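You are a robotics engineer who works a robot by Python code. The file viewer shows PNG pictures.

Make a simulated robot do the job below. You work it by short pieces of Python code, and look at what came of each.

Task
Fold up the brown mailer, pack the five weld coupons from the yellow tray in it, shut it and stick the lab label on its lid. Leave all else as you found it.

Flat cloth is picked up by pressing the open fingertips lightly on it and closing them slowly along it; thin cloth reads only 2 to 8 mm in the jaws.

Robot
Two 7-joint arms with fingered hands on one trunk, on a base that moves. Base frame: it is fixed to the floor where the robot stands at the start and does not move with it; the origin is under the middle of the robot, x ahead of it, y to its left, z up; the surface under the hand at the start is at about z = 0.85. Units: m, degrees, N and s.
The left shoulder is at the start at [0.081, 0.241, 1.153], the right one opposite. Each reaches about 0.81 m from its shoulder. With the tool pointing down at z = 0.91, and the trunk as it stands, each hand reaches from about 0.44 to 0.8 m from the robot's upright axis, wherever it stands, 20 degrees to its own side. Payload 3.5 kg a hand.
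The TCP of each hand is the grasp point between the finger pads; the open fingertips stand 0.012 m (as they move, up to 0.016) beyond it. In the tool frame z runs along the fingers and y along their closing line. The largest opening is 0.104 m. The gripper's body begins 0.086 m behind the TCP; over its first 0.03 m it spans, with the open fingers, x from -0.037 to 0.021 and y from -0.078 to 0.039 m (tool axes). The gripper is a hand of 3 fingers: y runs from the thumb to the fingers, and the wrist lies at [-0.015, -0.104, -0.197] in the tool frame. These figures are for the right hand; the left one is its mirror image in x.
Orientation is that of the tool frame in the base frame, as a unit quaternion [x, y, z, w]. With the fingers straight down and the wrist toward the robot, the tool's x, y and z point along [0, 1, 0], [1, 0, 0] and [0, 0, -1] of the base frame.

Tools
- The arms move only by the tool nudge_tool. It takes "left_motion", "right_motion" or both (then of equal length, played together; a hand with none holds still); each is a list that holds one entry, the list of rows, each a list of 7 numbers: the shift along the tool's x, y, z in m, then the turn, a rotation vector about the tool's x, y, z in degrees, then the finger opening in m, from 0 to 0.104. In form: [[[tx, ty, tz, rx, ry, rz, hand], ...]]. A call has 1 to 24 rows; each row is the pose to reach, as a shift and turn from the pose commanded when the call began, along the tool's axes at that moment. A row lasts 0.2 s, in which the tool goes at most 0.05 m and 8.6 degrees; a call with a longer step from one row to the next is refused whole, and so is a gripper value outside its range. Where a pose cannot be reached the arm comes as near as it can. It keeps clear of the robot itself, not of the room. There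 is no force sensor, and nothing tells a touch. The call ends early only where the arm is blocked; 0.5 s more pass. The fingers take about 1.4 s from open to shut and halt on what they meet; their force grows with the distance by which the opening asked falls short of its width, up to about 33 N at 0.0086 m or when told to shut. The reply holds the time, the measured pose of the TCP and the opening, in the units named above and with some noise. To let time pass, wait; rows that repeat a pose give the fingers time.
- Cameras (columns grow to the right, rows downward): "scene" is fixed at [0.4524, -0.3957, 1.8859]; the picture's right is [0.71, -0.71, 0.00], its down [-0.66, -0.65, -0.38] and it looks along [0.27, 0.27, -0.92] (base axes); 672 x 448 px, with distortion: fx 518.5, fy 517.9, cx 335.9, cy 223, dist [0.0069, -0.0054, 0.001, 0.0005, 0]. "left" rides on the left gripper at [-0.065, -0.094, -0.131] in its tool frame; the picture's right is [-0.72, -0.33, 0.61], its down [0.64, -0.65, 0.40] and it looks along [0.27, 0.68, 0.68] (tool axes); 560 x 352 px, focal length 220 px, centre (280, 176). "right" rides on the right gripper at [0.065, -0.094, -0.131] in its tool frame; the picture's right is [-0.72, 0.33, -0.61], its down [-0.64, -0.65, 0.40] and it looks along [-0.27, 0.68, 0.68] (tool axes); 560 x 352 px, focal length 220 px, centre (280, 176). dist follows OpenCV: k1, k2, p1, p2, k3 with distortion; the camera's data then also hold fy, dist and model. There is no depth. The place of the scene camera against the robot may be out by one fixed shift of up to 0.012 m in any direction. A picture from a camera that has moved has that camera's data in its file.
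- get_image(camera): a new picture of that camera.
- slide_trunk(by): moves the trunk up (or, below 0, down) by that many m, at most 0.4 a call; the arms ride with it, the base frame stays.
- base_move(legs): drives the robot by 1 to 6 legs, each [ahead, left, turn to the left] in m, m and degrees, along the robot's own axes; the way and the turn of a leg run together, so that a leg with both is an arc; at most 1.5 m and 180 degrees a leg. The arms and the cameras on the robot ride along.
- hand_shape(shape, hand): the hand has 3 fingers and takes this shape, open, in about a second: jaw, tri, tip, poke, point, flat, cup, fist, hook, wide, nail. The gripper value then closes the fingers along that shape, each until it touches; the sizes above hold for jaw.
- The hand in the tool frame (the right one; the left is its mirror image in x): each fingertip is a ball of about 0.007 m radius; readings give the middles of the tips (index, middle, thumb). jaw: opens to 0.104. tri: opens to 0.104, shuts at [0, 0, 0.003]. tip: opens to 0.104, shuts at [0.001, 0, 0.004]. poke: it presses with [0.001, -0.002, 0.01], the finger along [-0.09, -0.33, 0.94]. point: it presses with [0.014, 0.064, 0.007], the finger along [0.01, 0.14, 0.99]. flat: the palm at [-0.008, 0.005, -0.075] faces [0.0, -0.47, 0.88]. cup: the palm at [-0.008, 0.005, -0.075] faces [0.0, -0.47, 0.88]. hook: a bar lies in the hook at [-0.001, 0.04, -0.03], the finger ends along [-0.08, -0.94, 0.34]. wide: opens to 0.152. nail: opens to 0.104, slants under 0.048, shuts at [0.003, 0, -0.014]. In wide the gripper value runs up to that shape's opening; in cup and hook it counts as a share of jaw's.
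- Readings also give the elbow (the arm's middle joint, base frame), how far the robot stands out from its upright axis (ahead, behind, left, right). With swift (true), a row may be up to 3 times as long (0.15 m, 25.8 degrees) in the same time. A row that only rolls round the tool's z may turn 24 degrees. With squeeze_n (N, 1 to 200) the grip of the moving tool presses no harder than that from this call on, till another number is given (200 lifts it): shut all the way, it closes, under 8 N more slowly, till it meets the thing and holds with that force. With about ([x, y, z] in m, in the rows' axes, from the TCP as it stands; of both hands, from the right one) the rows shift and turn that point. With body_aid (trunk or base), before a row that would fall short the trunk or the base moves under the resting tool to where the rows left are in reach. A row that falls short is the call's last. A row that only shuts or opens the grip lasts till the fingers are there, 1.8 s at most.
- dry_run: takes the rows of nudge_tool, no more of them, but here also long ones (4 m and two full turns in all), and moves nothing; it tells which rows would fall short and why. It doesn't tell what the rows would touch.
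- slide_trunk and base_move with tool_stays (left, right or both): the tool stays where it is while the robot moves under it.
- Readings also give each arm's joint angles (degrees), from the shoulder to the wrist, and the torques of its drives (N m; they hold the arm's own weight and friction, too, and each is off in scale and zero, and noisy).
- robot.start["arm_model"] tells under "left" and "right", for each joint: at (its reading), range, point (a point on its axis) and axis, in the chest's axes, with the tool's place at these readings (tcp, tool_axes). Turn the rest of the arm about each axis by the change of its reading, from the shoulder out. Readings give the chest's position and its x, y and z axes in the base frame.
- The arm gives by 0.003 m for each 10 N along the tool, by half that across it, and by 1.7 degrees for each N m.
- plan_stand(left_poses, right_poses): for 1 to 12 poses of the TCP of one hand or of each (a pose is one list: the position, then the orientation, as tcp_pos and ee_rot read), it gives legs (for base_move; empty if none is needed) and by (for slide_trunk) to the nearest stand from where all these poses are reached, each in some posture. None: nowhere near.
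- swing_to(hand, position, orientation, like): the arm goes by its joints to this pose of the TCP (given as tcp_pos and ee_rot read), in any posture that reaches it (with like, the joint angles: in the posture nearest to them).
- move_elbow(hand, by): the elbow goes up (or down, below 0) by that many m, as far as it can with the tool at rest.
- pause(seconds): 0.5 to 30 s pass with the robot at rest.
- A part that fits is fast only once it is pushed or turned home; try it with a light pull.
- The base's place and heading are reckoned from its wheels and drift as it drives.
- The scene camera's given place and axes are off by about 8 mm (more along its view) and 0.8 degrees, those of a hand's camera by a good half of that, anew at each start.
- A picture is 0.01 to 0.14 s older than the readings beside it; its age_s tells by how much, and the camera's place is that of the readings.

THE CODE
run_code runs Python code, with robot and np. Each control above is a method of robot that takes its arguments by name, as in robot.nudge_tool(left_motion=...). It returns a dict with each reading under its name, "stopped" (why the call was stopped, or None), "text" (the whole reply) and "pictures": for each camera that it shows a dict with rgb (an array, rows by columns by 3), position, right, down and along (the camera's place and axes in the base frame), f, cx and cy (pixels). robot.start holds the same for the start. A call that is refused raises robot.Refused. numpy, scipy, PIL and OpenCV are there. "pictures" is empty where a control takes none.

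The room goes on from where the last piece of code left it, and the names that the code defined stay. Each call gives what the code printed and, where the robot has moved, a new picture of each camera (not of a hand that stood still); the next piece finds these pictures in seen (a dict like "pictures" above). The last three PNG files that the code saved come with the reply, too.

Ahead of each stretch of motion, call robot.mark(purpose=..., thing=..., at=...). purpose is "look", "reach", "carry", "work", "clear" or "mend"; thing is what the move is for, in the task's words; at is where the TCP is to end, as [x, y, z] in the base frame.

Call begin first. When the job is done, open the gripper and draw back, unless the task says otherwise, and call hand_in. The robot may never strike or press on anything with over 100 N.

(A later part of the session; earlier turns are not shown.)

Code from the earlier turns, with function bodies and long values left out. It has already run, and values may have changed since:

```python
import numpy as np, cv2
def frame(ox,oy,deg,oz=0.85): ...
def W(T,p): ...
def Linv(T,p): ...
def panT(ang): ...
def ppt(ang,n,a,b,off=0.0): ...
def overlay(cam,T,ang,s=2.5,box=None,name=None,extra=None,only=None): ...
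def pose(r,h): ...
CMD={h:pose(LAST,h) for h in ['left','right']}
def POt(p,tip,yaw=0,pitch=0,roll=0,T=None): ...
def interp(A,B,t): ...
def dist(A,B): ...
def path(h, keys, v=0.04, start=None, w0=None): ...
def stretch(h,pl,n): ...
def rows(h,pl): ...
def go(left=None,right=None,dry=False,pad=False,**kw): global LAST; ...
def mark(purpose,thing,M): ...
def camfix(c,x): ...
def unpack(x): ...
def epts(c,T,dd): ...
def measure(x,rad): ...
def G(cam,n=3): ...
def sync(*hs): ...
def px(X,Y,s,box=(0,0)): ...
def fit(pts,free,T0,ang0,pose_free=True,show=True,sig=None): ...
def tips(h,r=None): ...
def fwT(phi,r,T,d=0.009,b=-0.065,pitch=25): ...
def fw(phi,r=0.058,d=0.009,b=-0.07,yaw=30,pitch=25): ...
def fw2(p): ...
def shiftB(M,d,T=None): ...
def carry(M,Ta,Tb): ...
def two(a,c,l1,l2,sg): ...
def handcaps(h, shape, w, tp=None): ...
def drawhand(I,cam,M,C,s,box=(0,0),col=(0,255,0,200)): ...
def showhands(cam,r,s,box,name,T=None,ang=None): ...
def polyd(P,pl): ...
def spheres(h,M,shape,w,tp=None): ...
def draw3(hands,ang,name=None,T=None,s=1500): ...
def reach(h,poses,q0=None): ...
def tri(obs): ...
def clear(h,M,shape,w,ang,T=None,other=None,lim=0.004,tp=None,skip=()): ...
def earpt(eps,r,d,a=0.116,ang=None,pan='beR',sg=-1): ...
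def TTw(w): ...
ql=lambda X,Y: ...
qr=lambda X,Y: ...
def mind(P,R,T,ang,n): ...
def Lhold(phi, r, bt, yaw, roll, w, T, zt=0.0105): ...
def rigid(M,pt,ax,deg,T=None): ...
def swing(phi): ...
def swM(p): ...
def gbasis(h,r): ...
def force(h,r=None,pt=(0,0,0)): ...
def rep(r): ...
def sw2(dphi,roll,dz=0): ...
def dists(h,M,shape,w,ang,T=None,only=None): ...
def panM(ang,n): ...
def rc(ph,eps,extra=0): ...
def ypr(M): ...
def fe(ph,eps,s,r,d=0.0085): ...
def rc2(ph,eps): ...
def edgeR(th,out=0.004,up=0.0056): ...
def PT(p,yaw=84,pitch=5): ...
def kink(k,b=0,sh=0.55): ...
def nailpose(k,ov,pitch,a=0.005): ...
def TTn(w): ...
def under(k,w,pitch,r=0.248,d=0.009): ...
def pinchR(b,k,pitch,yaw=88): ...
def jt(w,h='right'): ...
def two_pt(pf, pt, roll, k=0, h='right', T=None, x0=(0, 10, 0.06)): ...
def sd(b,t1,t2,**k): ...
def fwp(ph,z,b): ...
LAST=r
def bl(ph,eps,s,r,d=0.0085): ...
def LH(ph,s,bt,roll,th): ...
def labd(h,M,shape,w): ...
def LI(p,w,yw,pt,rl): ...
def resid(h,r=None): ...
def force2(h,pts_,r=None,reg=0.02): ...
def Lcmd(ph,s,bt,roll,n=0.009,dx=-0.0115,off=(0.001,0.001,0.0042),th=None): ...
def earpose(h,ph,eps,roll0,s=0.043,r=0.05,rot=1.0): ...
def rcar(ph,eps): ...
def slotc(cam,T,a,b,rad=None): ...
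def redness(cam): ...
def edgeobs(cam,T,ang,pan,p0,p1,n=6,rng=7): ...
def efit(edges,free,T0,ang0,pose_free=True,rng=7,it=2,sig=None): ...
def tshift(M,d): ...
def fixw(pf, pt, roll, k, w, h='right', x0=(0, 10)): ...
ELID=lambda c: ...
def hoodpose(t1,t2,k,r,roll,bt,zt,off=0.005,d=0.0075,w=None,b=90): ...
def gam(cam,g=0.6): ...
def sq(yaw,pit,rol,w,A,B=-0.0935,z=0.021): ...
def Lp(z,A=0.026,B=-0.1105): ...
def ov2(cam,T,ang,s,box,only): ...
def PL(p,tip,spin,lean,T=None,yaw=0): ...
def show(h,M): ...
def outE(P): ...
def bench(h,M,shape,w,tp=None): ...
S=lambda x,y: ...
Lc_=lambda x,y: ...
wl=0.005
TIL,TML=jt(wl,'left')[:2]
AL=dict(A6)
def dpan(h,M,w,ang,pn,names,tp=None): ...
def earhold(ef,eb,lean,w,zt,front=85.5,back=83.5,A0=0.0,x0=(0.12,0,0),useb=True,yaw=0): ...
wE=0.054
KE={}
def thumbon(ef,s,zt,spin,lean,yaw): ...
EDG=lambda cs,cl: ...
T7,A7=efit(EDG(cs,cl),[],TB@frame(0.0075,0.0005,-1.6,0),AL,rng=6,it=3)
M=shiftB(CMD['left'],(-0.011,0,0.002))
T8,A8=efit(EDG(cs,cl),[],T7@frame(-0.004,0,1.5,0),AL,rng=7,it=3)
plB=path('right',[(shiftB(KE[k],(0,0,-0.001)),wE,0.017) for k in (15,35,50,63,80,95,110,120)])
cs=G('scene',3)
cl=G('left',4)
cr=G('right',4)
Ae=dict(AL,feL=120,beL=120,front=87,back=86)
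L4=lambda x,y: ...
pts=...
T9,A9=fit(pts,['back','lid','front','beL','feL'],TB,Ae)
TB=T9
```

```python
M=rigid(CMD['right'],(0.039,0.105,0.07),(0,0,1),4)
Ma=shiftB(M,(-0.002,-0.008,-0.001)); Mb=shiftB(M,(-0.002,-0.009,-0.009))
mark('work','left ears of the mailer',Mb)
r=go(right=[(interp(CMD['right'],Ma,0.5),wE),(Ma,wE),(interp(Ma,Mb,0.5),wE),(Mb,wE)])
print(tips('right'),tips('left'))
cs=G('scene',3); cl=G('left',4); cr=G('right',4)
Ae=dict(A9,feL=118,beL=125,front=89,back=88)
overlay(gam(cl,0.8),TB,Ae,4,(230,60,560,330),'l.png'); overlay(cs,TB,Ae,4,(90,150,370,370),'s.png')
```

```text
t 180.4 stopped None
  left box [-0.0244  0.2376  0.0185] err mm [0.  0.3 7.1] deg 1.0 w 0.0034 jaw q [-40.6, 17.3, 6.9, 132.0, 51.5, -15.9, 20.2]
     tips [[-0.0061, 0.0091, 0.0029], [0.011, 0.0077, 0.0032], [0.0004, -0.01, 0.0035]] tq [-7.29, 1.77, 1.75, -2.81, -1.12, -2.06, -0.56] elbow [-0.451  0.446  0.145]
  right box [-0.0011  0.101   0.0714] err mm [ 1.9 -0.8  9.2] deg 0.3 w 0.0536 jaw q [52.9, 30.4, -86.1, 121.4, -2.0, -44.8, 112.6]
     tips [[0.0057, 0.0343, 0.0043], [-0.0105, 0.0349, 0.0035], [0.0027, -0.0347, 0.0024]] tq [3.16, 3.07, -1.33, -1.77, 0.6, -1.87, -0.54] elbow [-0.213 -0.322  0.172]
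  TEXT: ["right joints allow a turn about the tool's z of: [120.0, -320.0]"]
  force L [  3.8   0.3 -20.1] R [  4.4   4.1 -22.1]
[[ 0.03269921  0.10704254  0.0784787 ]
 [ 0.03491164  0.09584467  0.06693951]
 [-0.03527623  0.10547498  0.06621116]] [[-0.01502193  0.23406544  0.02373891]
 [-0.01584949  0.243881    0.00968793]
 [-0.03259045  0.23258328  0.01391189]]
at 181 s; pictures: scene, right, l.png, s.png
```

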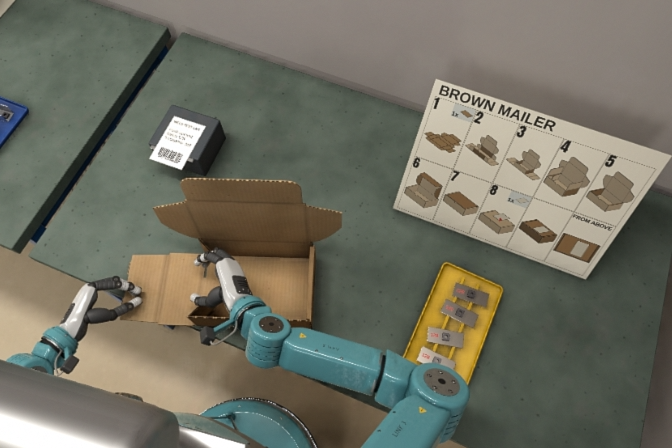

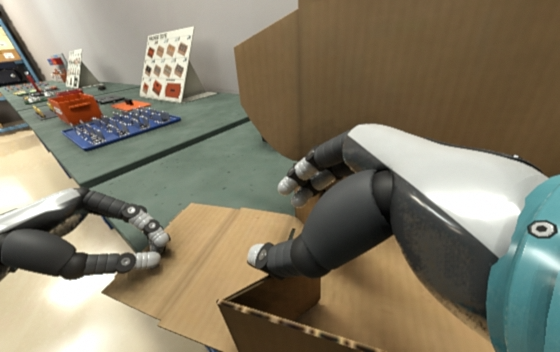

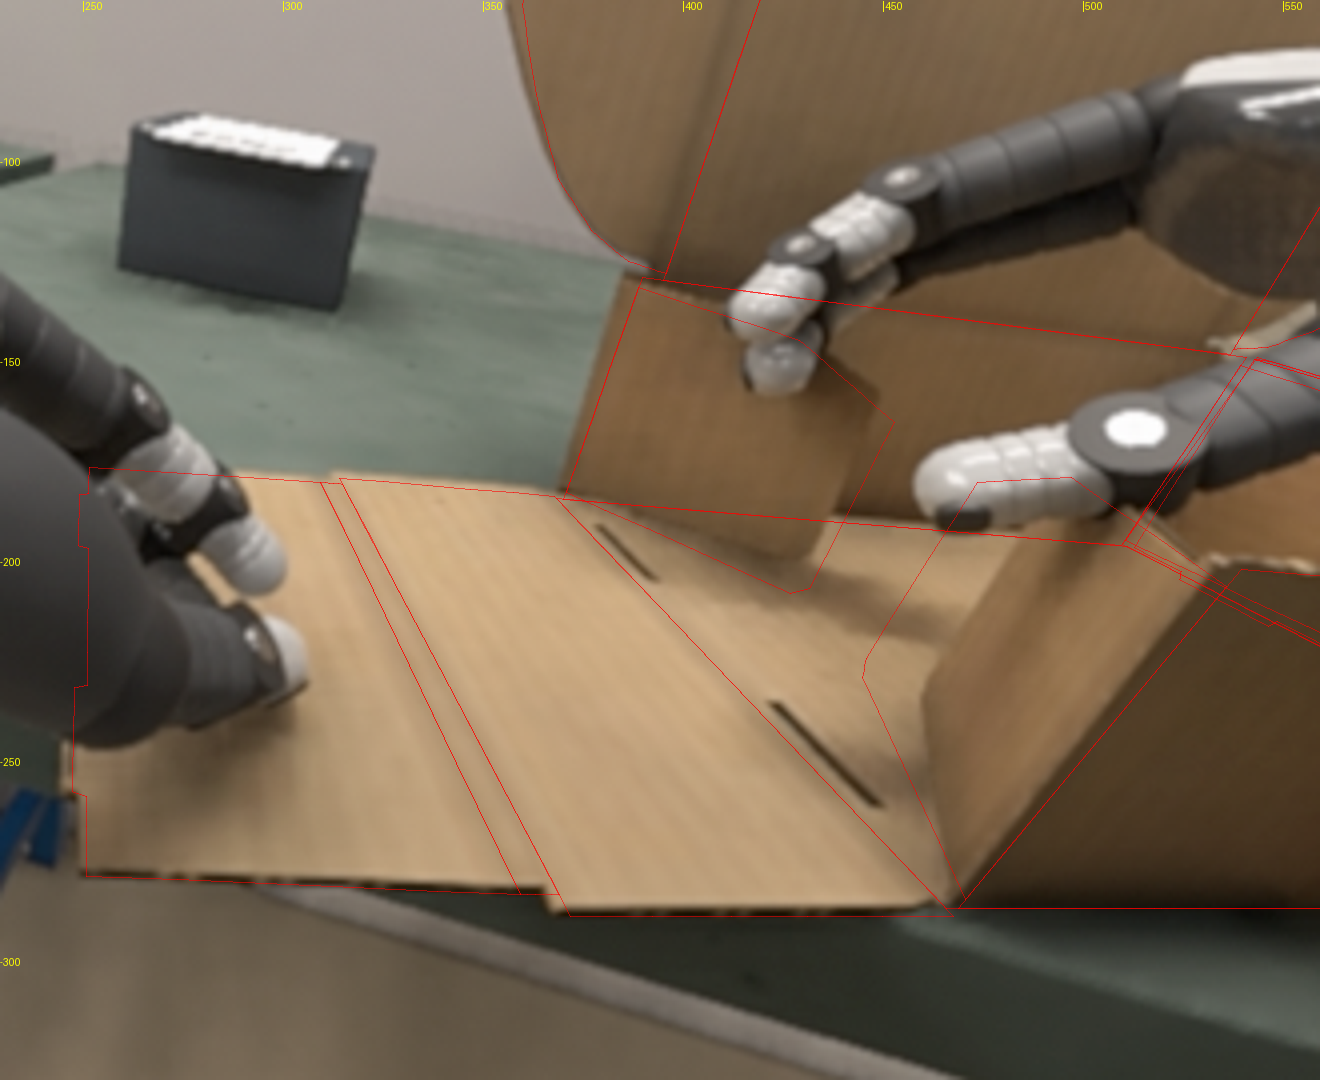

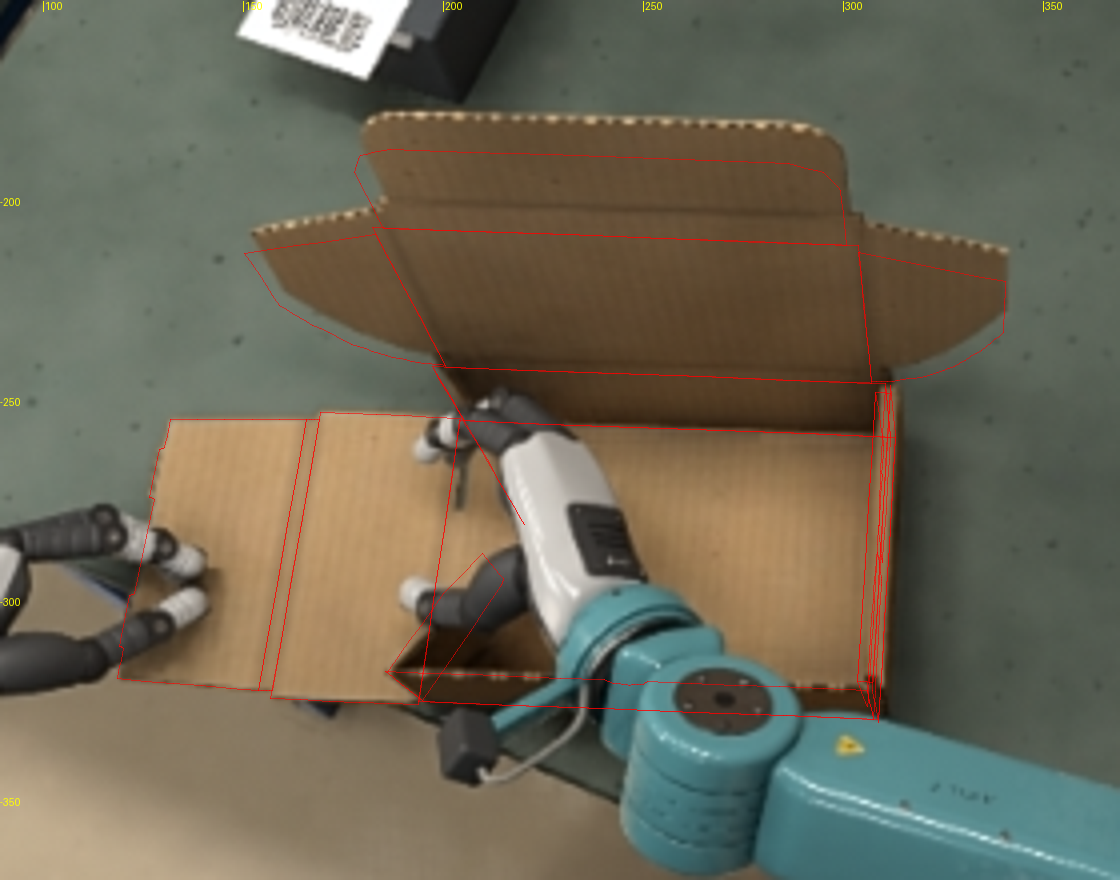

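```python
AE=dict(A9,feL=128,beL=124,front=90,back=84)
ORp=('right',pose(LAST,'right'),'jaw',wE,LAST['right_fingertips'])
def sl(b,k,base=None,sh=0.5):
    t1=min(sh*k,52) if k<170 else 52; return dict(AE if base is None else base,outL=b,stL=t1,inL=k-t1)
def Lpose(b,k,r,a,spin,lean,yaw,w,d=0.0085,base=None,pr=True,other=None):
    ang=sl(b,k,base); J=jt(w,'left'); p=ppt(ang,'inL',a,0.195+r,-d); M=PL(p,J[0],spin,lean,None,yaw)
    if pr: print(b,k,np.round(p,3),clear('left',M,'jaw',w,ang,other=other or ORp,lim=0.005,skip=('table',)),bench('left',M,'jaw',w),'| R:',clear(*(other or ORp)[:4],ang,tp=(other or ORp)[4],lim=0.005,skip=('feL','beL','table','base')))
    return M
U0=shiftB(CMD['left'],(0,0,0.018))
U1=PL((-0.045,0.284,0.034),TIL,-12,68,None,26)
U2=PL((-0.056,0.286,-0.012),TIL,-10,82,None,24)
U3=PL((-0.050,0.244,-0.018),TIL,-10,82,None,24)
plU=path('left',[(U0,wl,0.012),(U1,wl,0.03),(U2,wl,0.03),(U3,wl,0.025)])
for M,w in plU: print(np.round(Linv(TB,W(M,TIL)),3),clear('left',M,'jaw',w,AE,other=ORp,lim=0.006,skip=('table',)),bench('left',M,'jaw',w))
KR=[(4,3,0.049,-0.050,-10,82,24),(14,12,0.049,-0.049,-14,80,22),(26,22,0.048,-0.048,-24,76,18),(38,33,0.047,-0.047,-38,72,13),(50,40,0.046,-0.046,-54,68,8),(61,45,0.046,-0.046,-70,64,4),(71,48,0.046,-0.046,-84,61,0)]
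plR1=path('left',[(Lpose(*k,wl),wl,0.03) for k in KR],start=U3,w0=wl)
print(reach('left',[p[0] for p in plU+plR1]))
r=go(left=plU+plR1,dry=True)
```

```text
[-0.014  0.233  0.025] middle1|inL:2 (np.str_('middle1'), 4)
[-0.014  0.233  0.034]  (np.str_('middle1'), 13)
[-0.029  0.259  0.034]  (np.str_('middle1'), 13)
[-0.045  0.284  0.034]  (np.str_('middle1'), 26)
[-0.05   0.285  0.011] thumb1|inL:6 (np.str_('middle1'), 25)
[-0.056  0.286 -0.012]  (np.str_('middle1'), 29)
[-0.053  0.265 -0.015]  (np.str_('middle1'), 19)
[-0.05   0.244 -0.018] index2|inL:4 (np.str_('middle1'), 8)
4 3 [-0.05   0.244  0.005] index2|inL:-3 index1|inL:-1 (np.str_('middle1'), 9) | R: 
14 12 [-0.049  0.24   0.035] index1|inL:0 index2|inL:2 (np.str_('middle1'), 16) | R: 
26 22 [-0.048  0.225  0.068] index1|inL:0 (np.str_('middle1'), 46) | R: 
38 33 [-0.047  0.2    0.094] index1|inL:0 (np.str_('thumb1'), 71) | R: 
50 40 [-0.046  0.173  0.11 ] index1|inL:0 (np.str_('thumb1'), 84) | R: 
61 45 [-0.046  0.146  0.119] index1|inL:0 middle1|inL:2 thumb1|inL:4 (np.str_('wrist'), 89) | R: 
71 48 [-0.046  0.123  0.122] middle1|inL:0 index1|inL:0 thumb1|inL:1 (np.str_('wrist'), 76) | R: 
[11, 9, 13, 13, 29, 39, 40, 40, 34, 31, 27, 25, 22, 21, 19, 20, 20, 20, 21, 22, 23, 25, 26]
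23 rows; every row is in reach
left fingertips at the last pose, as now bent (base frame): [[0.417, -0.021, 0.97], [0.428, -0.008, 0.968], [0.413, -0.01, 0.954]]
at 181 s; pictures: scene
```

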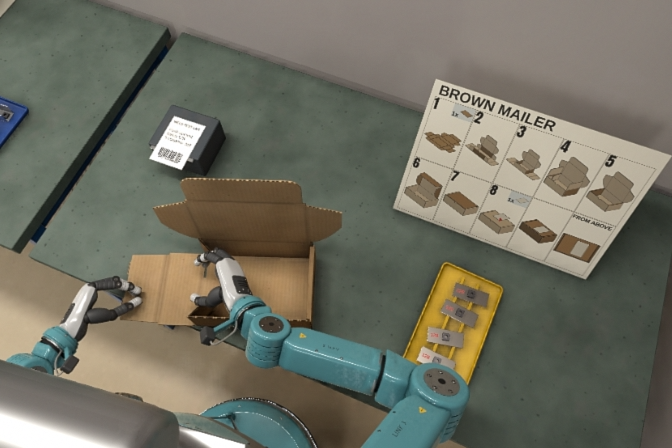

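```python
p1=path('left',[(Lpose(*k,wl,pr=False),wl,0.03) for k in KR[:3]],start=U3,w0=wl)
mark('work','left side wall of the mailer',p1[-1][0])
r=go(left=plU+p1)
print(tips('right'),tips('left'))
cs=G('scene',3); cl=G('left',4); cr=G('right',4)
A_=sl(26,22)
overlay(gam(cl,0.8),TB,A_,2.5,None,'l.png'); overlay(gam(cr,0.8),TB,A_,2.5,None,'r.png'); overlay(cs,TB,A_,4,(90,150,370,370),'s.png')
```

```text
t 183.8 stopped None
  left box [-0.0555  0.2279  0.0586] err mm [ 0.8 -0.5 -0.8] deg 0.3 w 0.004 jaw q [-40.8, 52.0, -14.7, 122.7, 45.1, 34.3, 42.1]
     tips [[-0.0061, 0.0091, 0.0029], [0.0113, 0.0102, 0.0038], [0.0004, -0.01, 0.0035]] tq [-0.69, 4.19, 2.97, 4.66, -0.29, 1.09, 0.04] elbow [-0.354  0.569  0.213]
  right box [-0.0002  0.1014  0.0699] err mm [ 2.8 -0.4  7.7] deg 0.9 w 0.0546 jaw q [53.9, 30.5, -86.2, 121.5, -0.2, -45.1, 112.5]
     tips [[0.0057, 0.0343, 0.0043], [-0.0112, 0.0345, 0.004], [0.0005, -0.035, 0.0017]] tq [3.93, 2.02, -1.84, 0.47, 0.52, -1.04, -1.02] elbow [-0.208 -0.32   0.175]
  TEXT: ["left joints allow a turn about the tool's z of: [230.0, -30.0]"]
  force L [ 5.2 -2.4  0.3] R [ -1.2   3.  -19.1]
[[ 0.03372756  0.10735414  0.0764529 ]
 [ 0.03546808  0.09609172  0.06396818]
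 [-0.03460749  0.10395574  0.06400052]] [[-0.0483887   0.22487623  0.06688457]
 [-0.041521    0.2301507   0.05172558]
 [-0.06326861  0.22299146  0.05337695]]
at 184 s; pictures: scene, right, left, l.png, r.png, s.png
```

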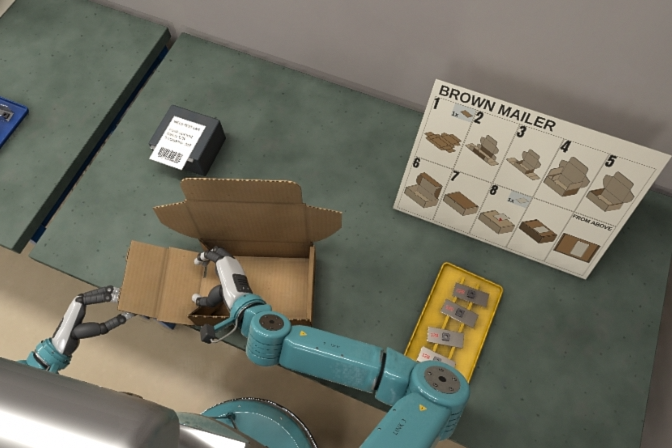

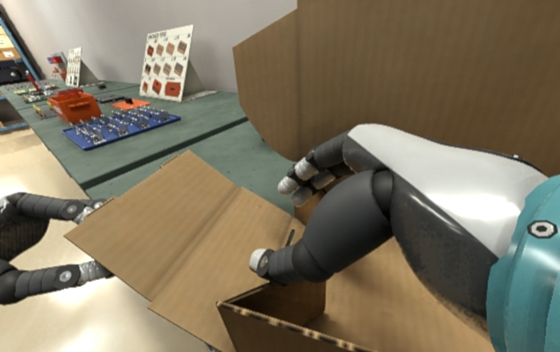

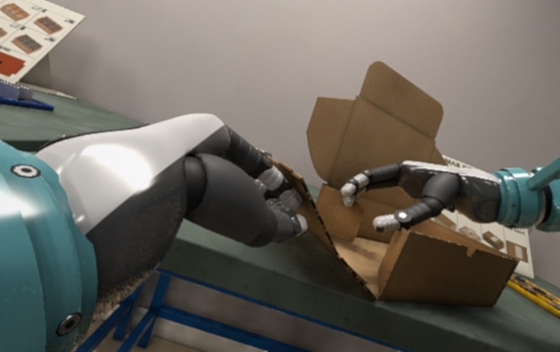

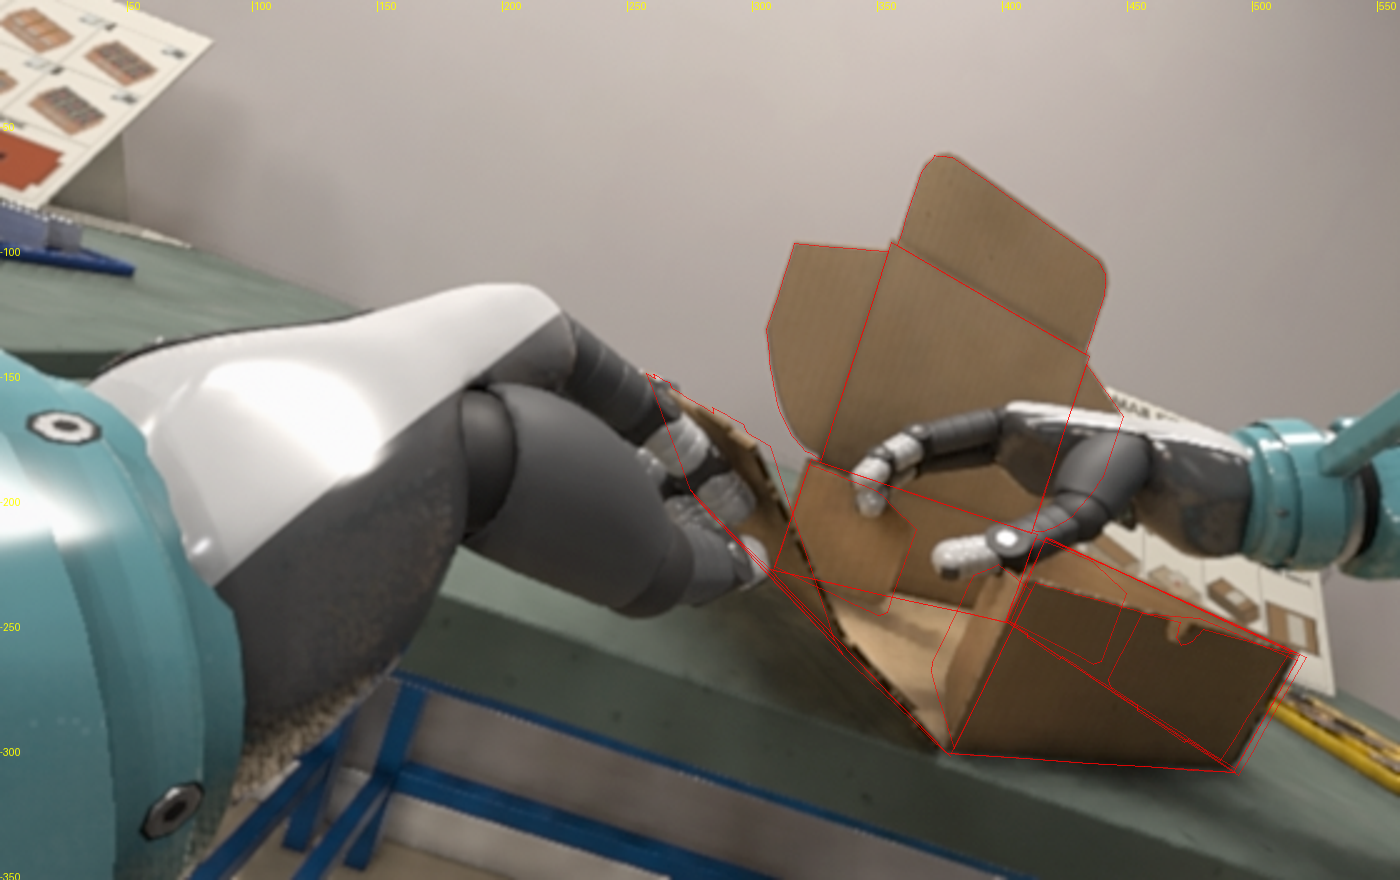

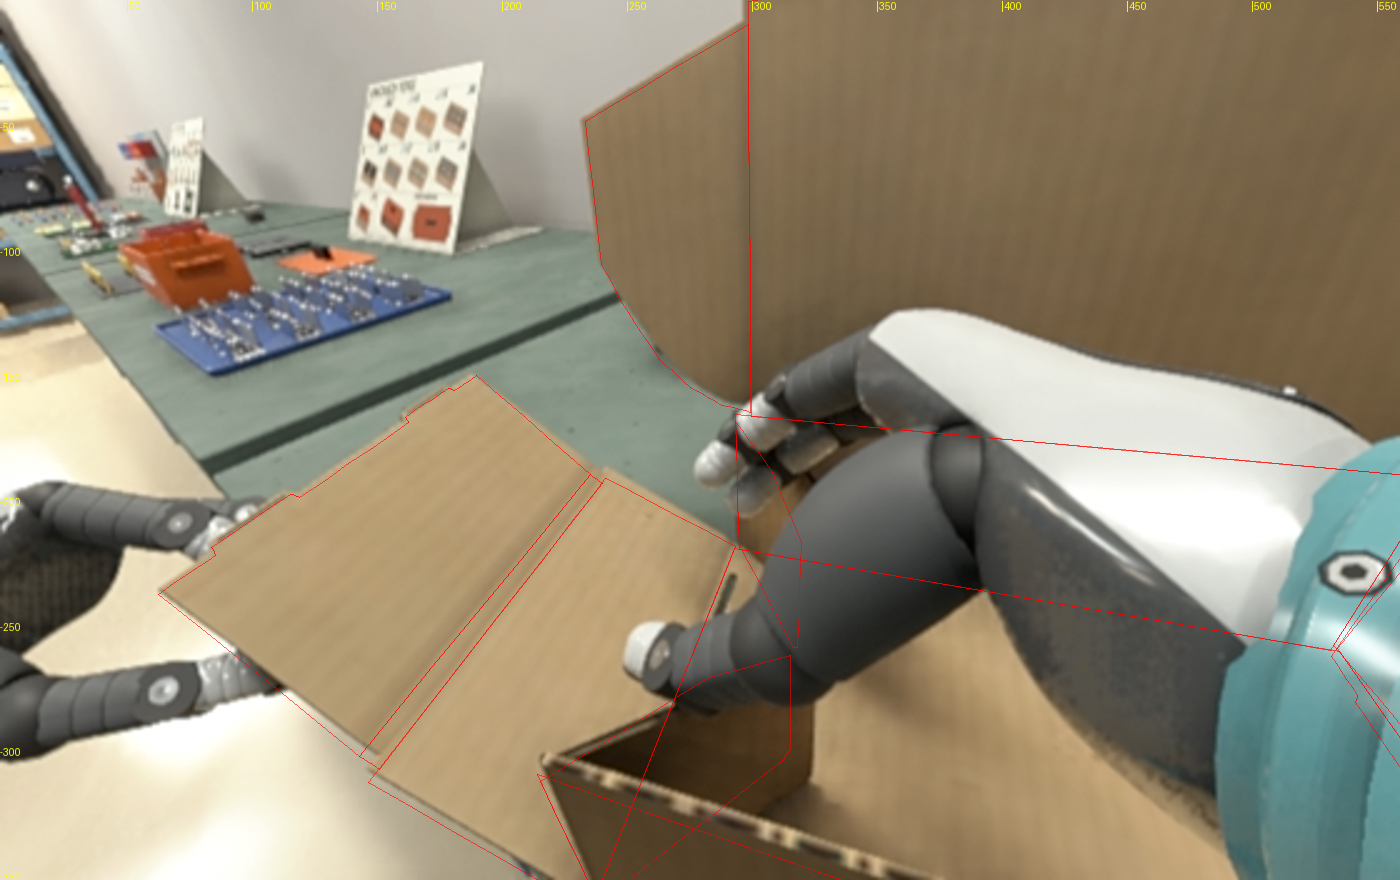

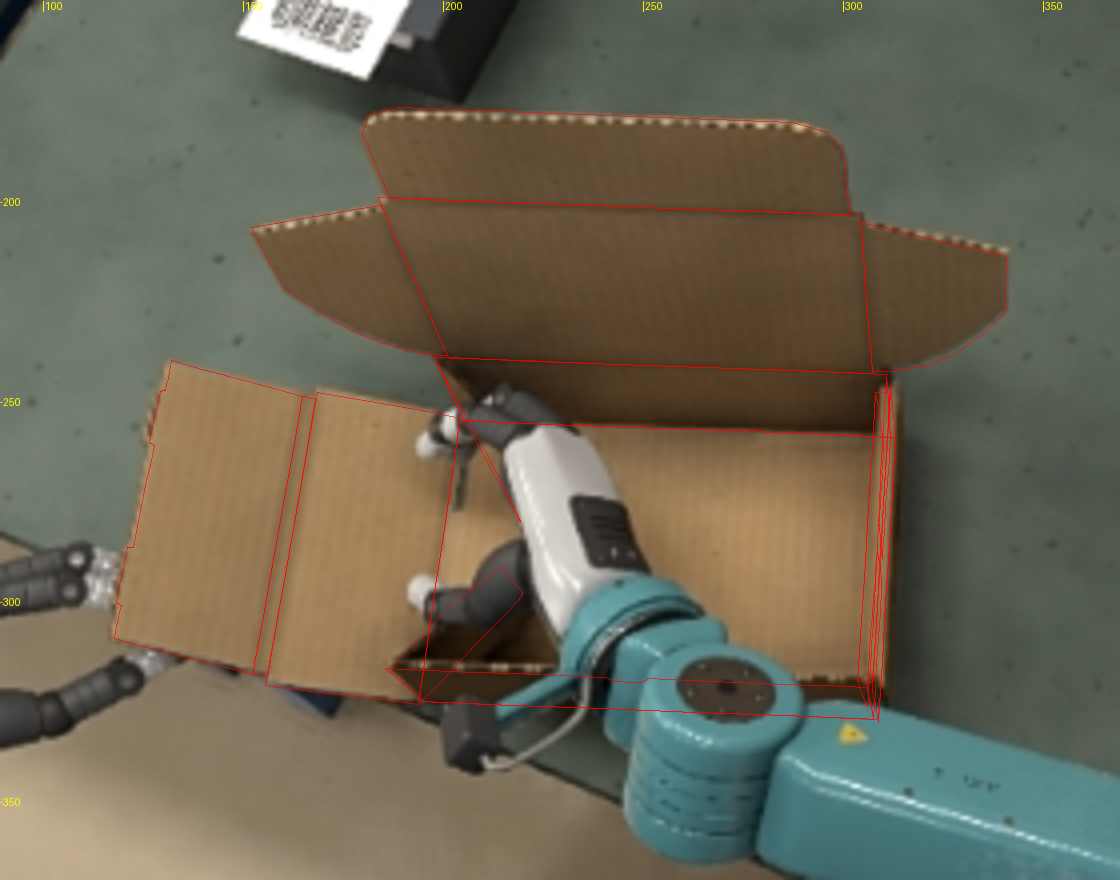

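```python
ORp=('right',pose(LAST,'right'),'jaw',wE,LAST['right_fingertips'])
KR2=KR[3:6]+[(70,46,0.046,-0.046,-80,63,1),(77,47,0.046,-0.046,-88,63,0)]
p2=path('left',[(Lpose(*k,wl),wl,0.03) for k in KR2])
mark('work','left side wall of the mailer',p2[-1][0])
r=go(left=p2)
print(tips('right'),tips('left'))
cs=G('scene',3); cl=G('left',4); cr=G('right',4)
A_=sl(77,47)
overlay(gam(cl,0.8),TB,A_,2.5,None,'l.png'); overlay(gam(cr,0.8),TB,A_,2.5,None,'r.png'); overlay(cs,TB,A_,4,(90,150,370,370),'s.png')
```

```text
38 33 [-0.047  0.2    0.094] index1|inL:0 (np.str_('thumb1'), 71) | R: 
50 40 [-0.046  0.173  0.11 ] index1|inL:0 (np.str_('thumb1'), 84) | R: 
61 45 [-0.046  0.146  0.119] index1|inL:0 middle1|inL:2 thumb1|inL:4 (np.str_('wrist'), 89) | R: 
70 46 [-0.046  0.127  0.122] index1|inL:0 middle1|inL:0 thumb1|inL:1 (np.str_('wrist'), 74) | R: 
77 47 [-0.046  0.111  0.123] thumb1|inL:-2 middle1|inL:-0 index1|inL:0 (np.str_('wrist'), 66) | R: 
t 186.7 stopped None
  left box [-0.0395  0.1207  0.1145] err mm [ 0.8  1.4 -0.9] deg 0.2 w 0.0044 jaw q [15.4, 61.1, -46.0, 115.9, -5.7, 39.6, 53.1]
     tips [[-0.0061, 0.0091, 0.0029], [0.0113, 0.0102, 0.0038], [0.0004, -0.01, 0.0035]] tq [4.38, 5.4, 4.78, 3.73, 0.39, 0.3, 0.02] elbow [-0.186  0.555  0.199]
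  right box [-0.0007  0.1015  0.0696] err mm [ 2.2 -0.3  7.4] deg 0.7 w 0.053 jaw q [53.6, 30.5, -86.2, 121.6, -0.6, -45.2, 112.6]
     tips [[0.0071, 0.0339, 0.0043], [-0.0113, 0.0343, 0.0026], [-0.0003, -0.035, 0.0029]] tq [4.29, 1.96, -1.4, 0.03, 0.51, -0.88, -0.95] elbow [-0.208 -0.323  0.172]
  TEXT: ["left joints allow a turn about the tool's z of: [180.0, -70.0]"]
  force L [ 1.2 -3.4 -0.3] R [  0.4   4.7 -19.1]
[[ 0.03262236  0.10837517  0.07722033]
 [ 0.03455101  0.0950544   0.06455355]
 [-0.03493964  0.10450378  0.06224308]] [[-0.04531343  0.11384965  0.12143294]
 [-0.02788749  0.1127946   0.12149277]
 [-0.03943862  0.12209516  0.10397104]]
at 187 s; pictures: scene, left, l.png, r.png, s.png
```

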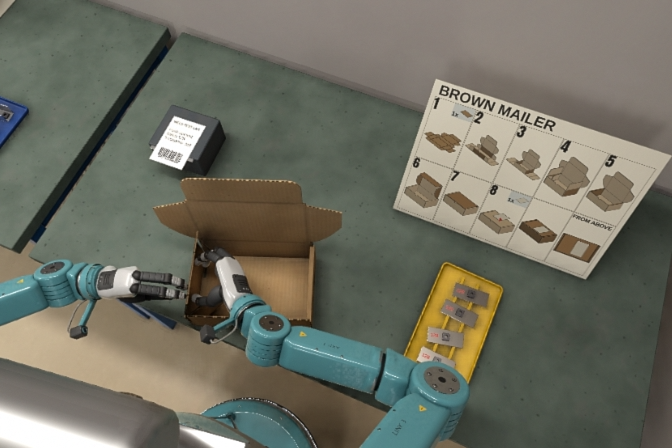

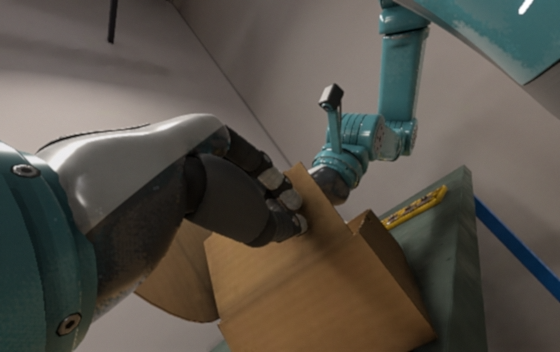

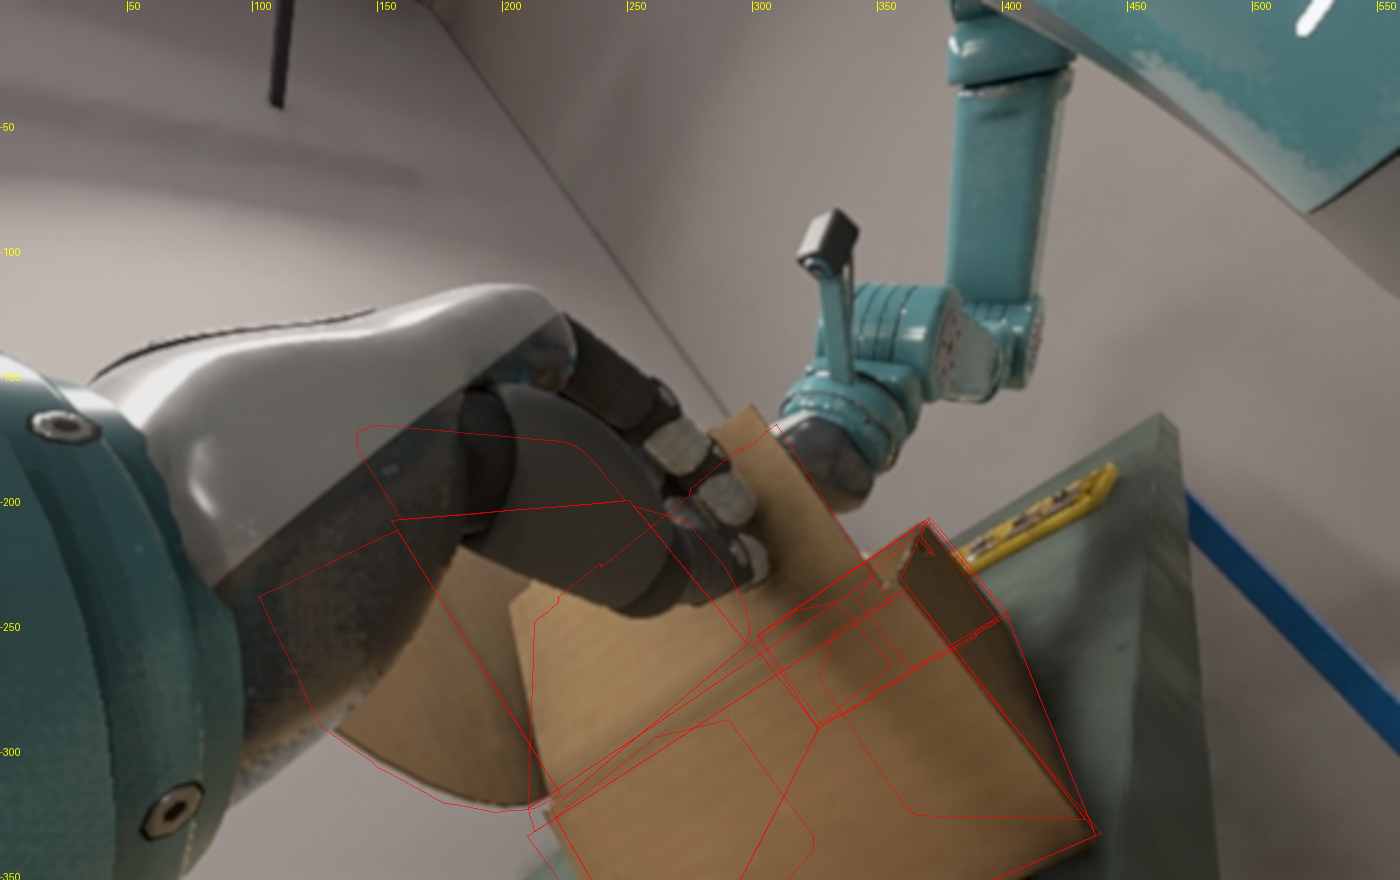

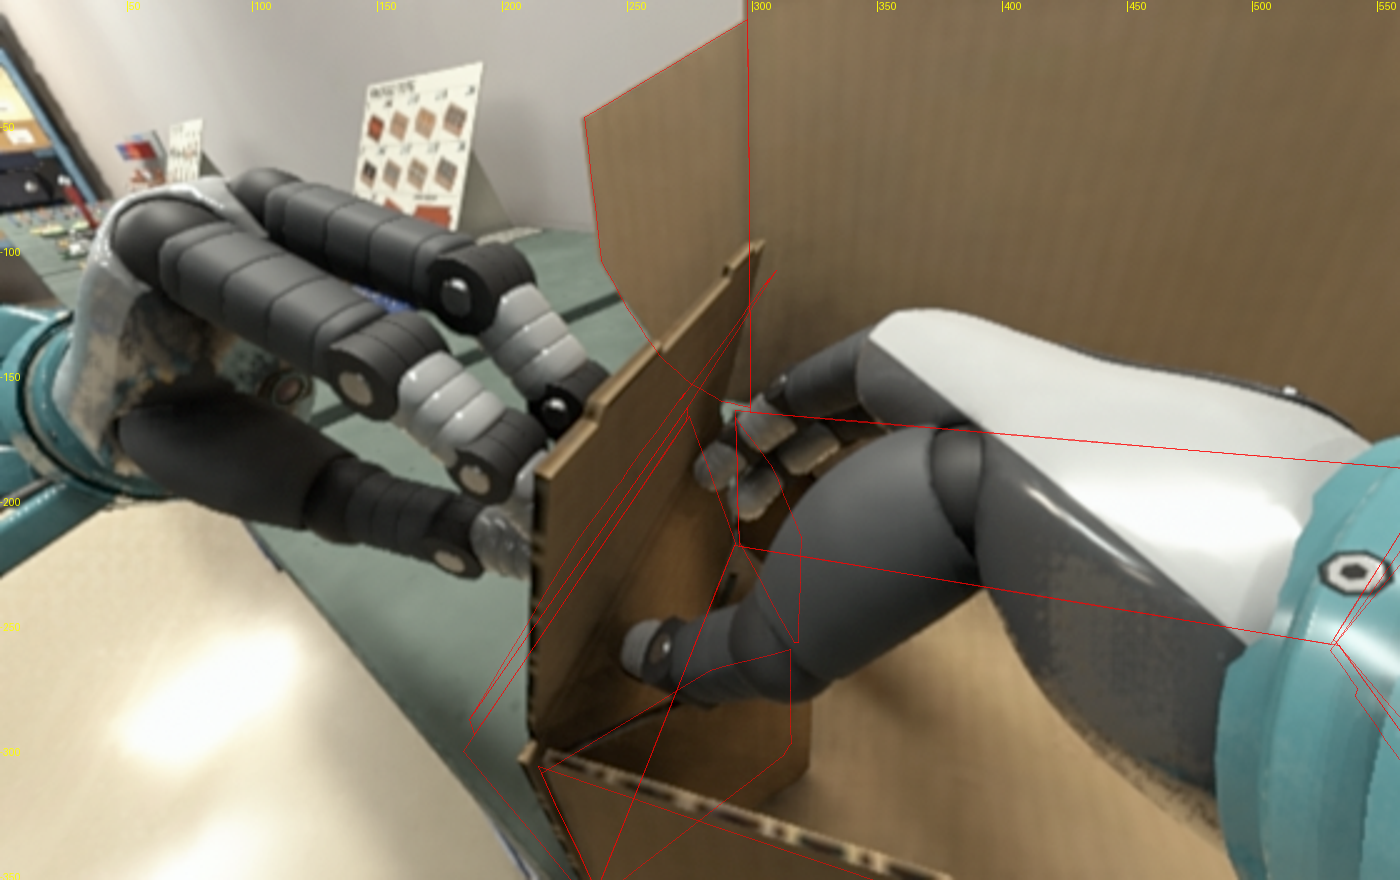

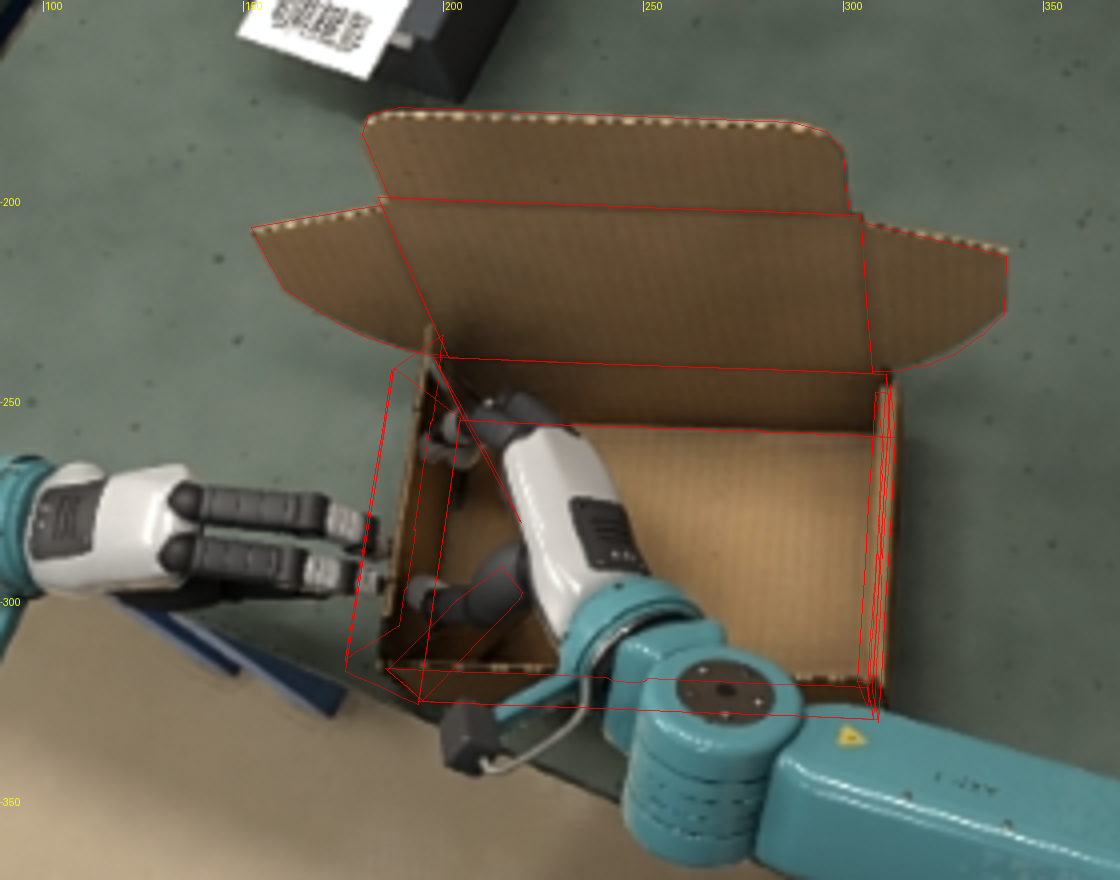

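```python
KB=[(78,15,0.046,-0.046,-88,64,0),(66,12,0.046,-0.046,-88,65,0),(55,9,0.046,-0.046,-88,66,0),(45,7,0.047,-0.046,-88,67,0)]
pL=[(Lpose(*k,wl,pr=False),wl) for k in KB]
R0=CMD['right'].copy()
Ra=shiftB(R0,(0.001,0.012,0.004)); Rb=shiftB(R0,(0.002,0.026,0.008)); Rc=shiftB(R0,(0.002,0.027,0.016)); Rd=shiftB(R0,(0.002,0.016,0.045))
wF=0.024; JF=jt(wF); fF=(JF[0]+JF[1])/2
Re=POt((0.012,-0.020,0.085),fF,86,-7,0)
pR=[(R0,wE),(R0,wE),(Ra,0.050),(Rb,0.046),(Rc,0.046),(Rd,0.046)]
pR+=path('right',[(Re,wF,0.045)],start=Rd,w0=0.046)
A_=sl(48,7,dict(AE,feL=85,beL=85,front=85))
for M,w in pR[3:]: print(np.round(Linv(TB,M[:3,3]),3),clear('right',M,'jaw',w,A_,other=('left',pL[-1][0],'jaw',wl),lim=0.008))
print(clear('left',pL[-1][0],'jaw',wl,A_,lim=0.004),bench('left',pL[-1][0],'jaw',wl))
r=go(left=pL,right=pR,pad=True,dry=True)
```

```text
[-0.001  0.128  0.07 ] thumb2|feL:-8 middle1|beL:-7 thumb1|feL:-6 middle2|beL:-4 index2|beL:7 index1|beL:8
[-0.001  0.129  0.078] middle1|beL:-3 thumb2|feL:-0 thumb1|feL:0 middle2|beL:1
[-0.001  0.118  0.107] 
[-0.     0.105  0.106] 
[0.001 0.092 0.105] 
[0.001 0.079 0.103] 
[0.002 0.066 0.102] 
[0.003 0.053 0.101] 
[0.004 0.04  0.099] 
[0.004 0.027 0.098] 
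[0.005 0.013 0.097] 
[0.006 0.    0.095] 
[ 0.007 -0.013  0.094] 
[ 0.007 -0.026  0.093] 
[ 0.008 -0.039  0.091] 
 (np.str_('wrist'), 40)
18 rows; every row is in reach
left fingertips at the last pose, as now bent (base frame): [[0.36, 0.04, 0.939], [0.372, 0.052, 0.939], [0.358, 0.05, 0.921]]
right fingertips at the last pose, as now bent (base frame): [[0.543, -0.079, 0.934], [0.556, -0.068, 0.935], [0.591, -0.127, 0.943]]
at 187 s; pictures: scene
```

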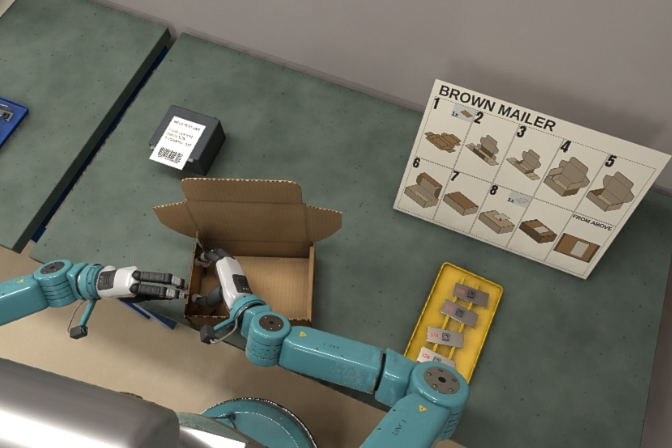

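```python
Ra=shiftB(R0,(0.001,0.011,0.004)); Rb=shiftB(R0,(0.002,0.024,0.007)); Rc=shiftB(R0,(0.002,0.036,0.011)); Rd=shiftB(R0,(0.002,0.030,0.040))
pR=[(R0,wE),(R0,wE),(Ra,0.050),(Rb,0.046),(Rc,0.046),(Rd,0.046)]+path('right',[(Re,wF,0.045)],start=Rd,w0=0.046)
mark('clear','left ears of the mailer',Re)
r=go(left=pL,right=pR,pad=True)
print(tips('right'),tips('left'))
cs=G('scene',3); cl=G('left',4); cr=G('right',4)
A_=sl(46,6,dict(AE,feL=84,beL=84,front=85))
overlay(gam(cl,0.8),TB,A_,2.5,None,'l.png'); overlay(gam(cr,0.8),TB,A_,2.5,None,'r.png'); overlay(cs,TB,A_,4,(90,150,370,370),'s.png')
```

```text
t 191.4 stopped None
  left box [-0.0396  0.2144  0.0819] err mm [ 0.8  0.  -0.6] deg 0.2 w 0.0037 jaw q [5.0, 66.7, -40.5, 102.1, 1.7, 63.0, 44.9]
     tips [[-0.0059, 0.0099, 0.0039], [0.0113, 0.0102, 0.0038], [0.0004, -0.01, 0.0035]] tq [3.8, 8.05, 4.81, 2.75, 0.55, 0.63, 0.03] elbow [-0.21   0.578  0.225]
  right box [ 0.0091 -0.0373  0.0908] err mm [ 0.9  1.4 -0.6] deg 0.4 w 0.0228 jaw q [129.2, 10.0, -147.0, 103.2, -7.0, 24.0, 99.7]
     tips [[0.006, 0.0195, 0.0037], [-0.0109, 0.0191, 0.0042], [-0.0002, -0.0204, 0.0034]] tq [15.73, 0.33, 3.88, -2.51, 0.0, -0.08, 0.31] elbow [-0.128 -0.246  0.5  ]
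  TEXT: ["left joints allow a turn about the tool's z of: [190.0, -110.0]", "right joints allow a turn about the tool's z of: [10.0, -320.0]"]
  force L [ 0.6 -1.5  0.5] R [ 0.6  0.7 -0.4]
[[ 0.00439456 -0.0180217   0.08468751]
 [ 0.02121962 -0.01965154  0.08415725]
 [ 0.00786455 -0.05790514  0.08996108]] [[-0.0450988   0.20688172  0.08964975]
 [-0.02790002  0.20712023  0.08935797]
 [-0.03956924  0.21515533  0.07129678]]
at 191 s; pictures: scene, right, left, l.png, r.png, s.png
```

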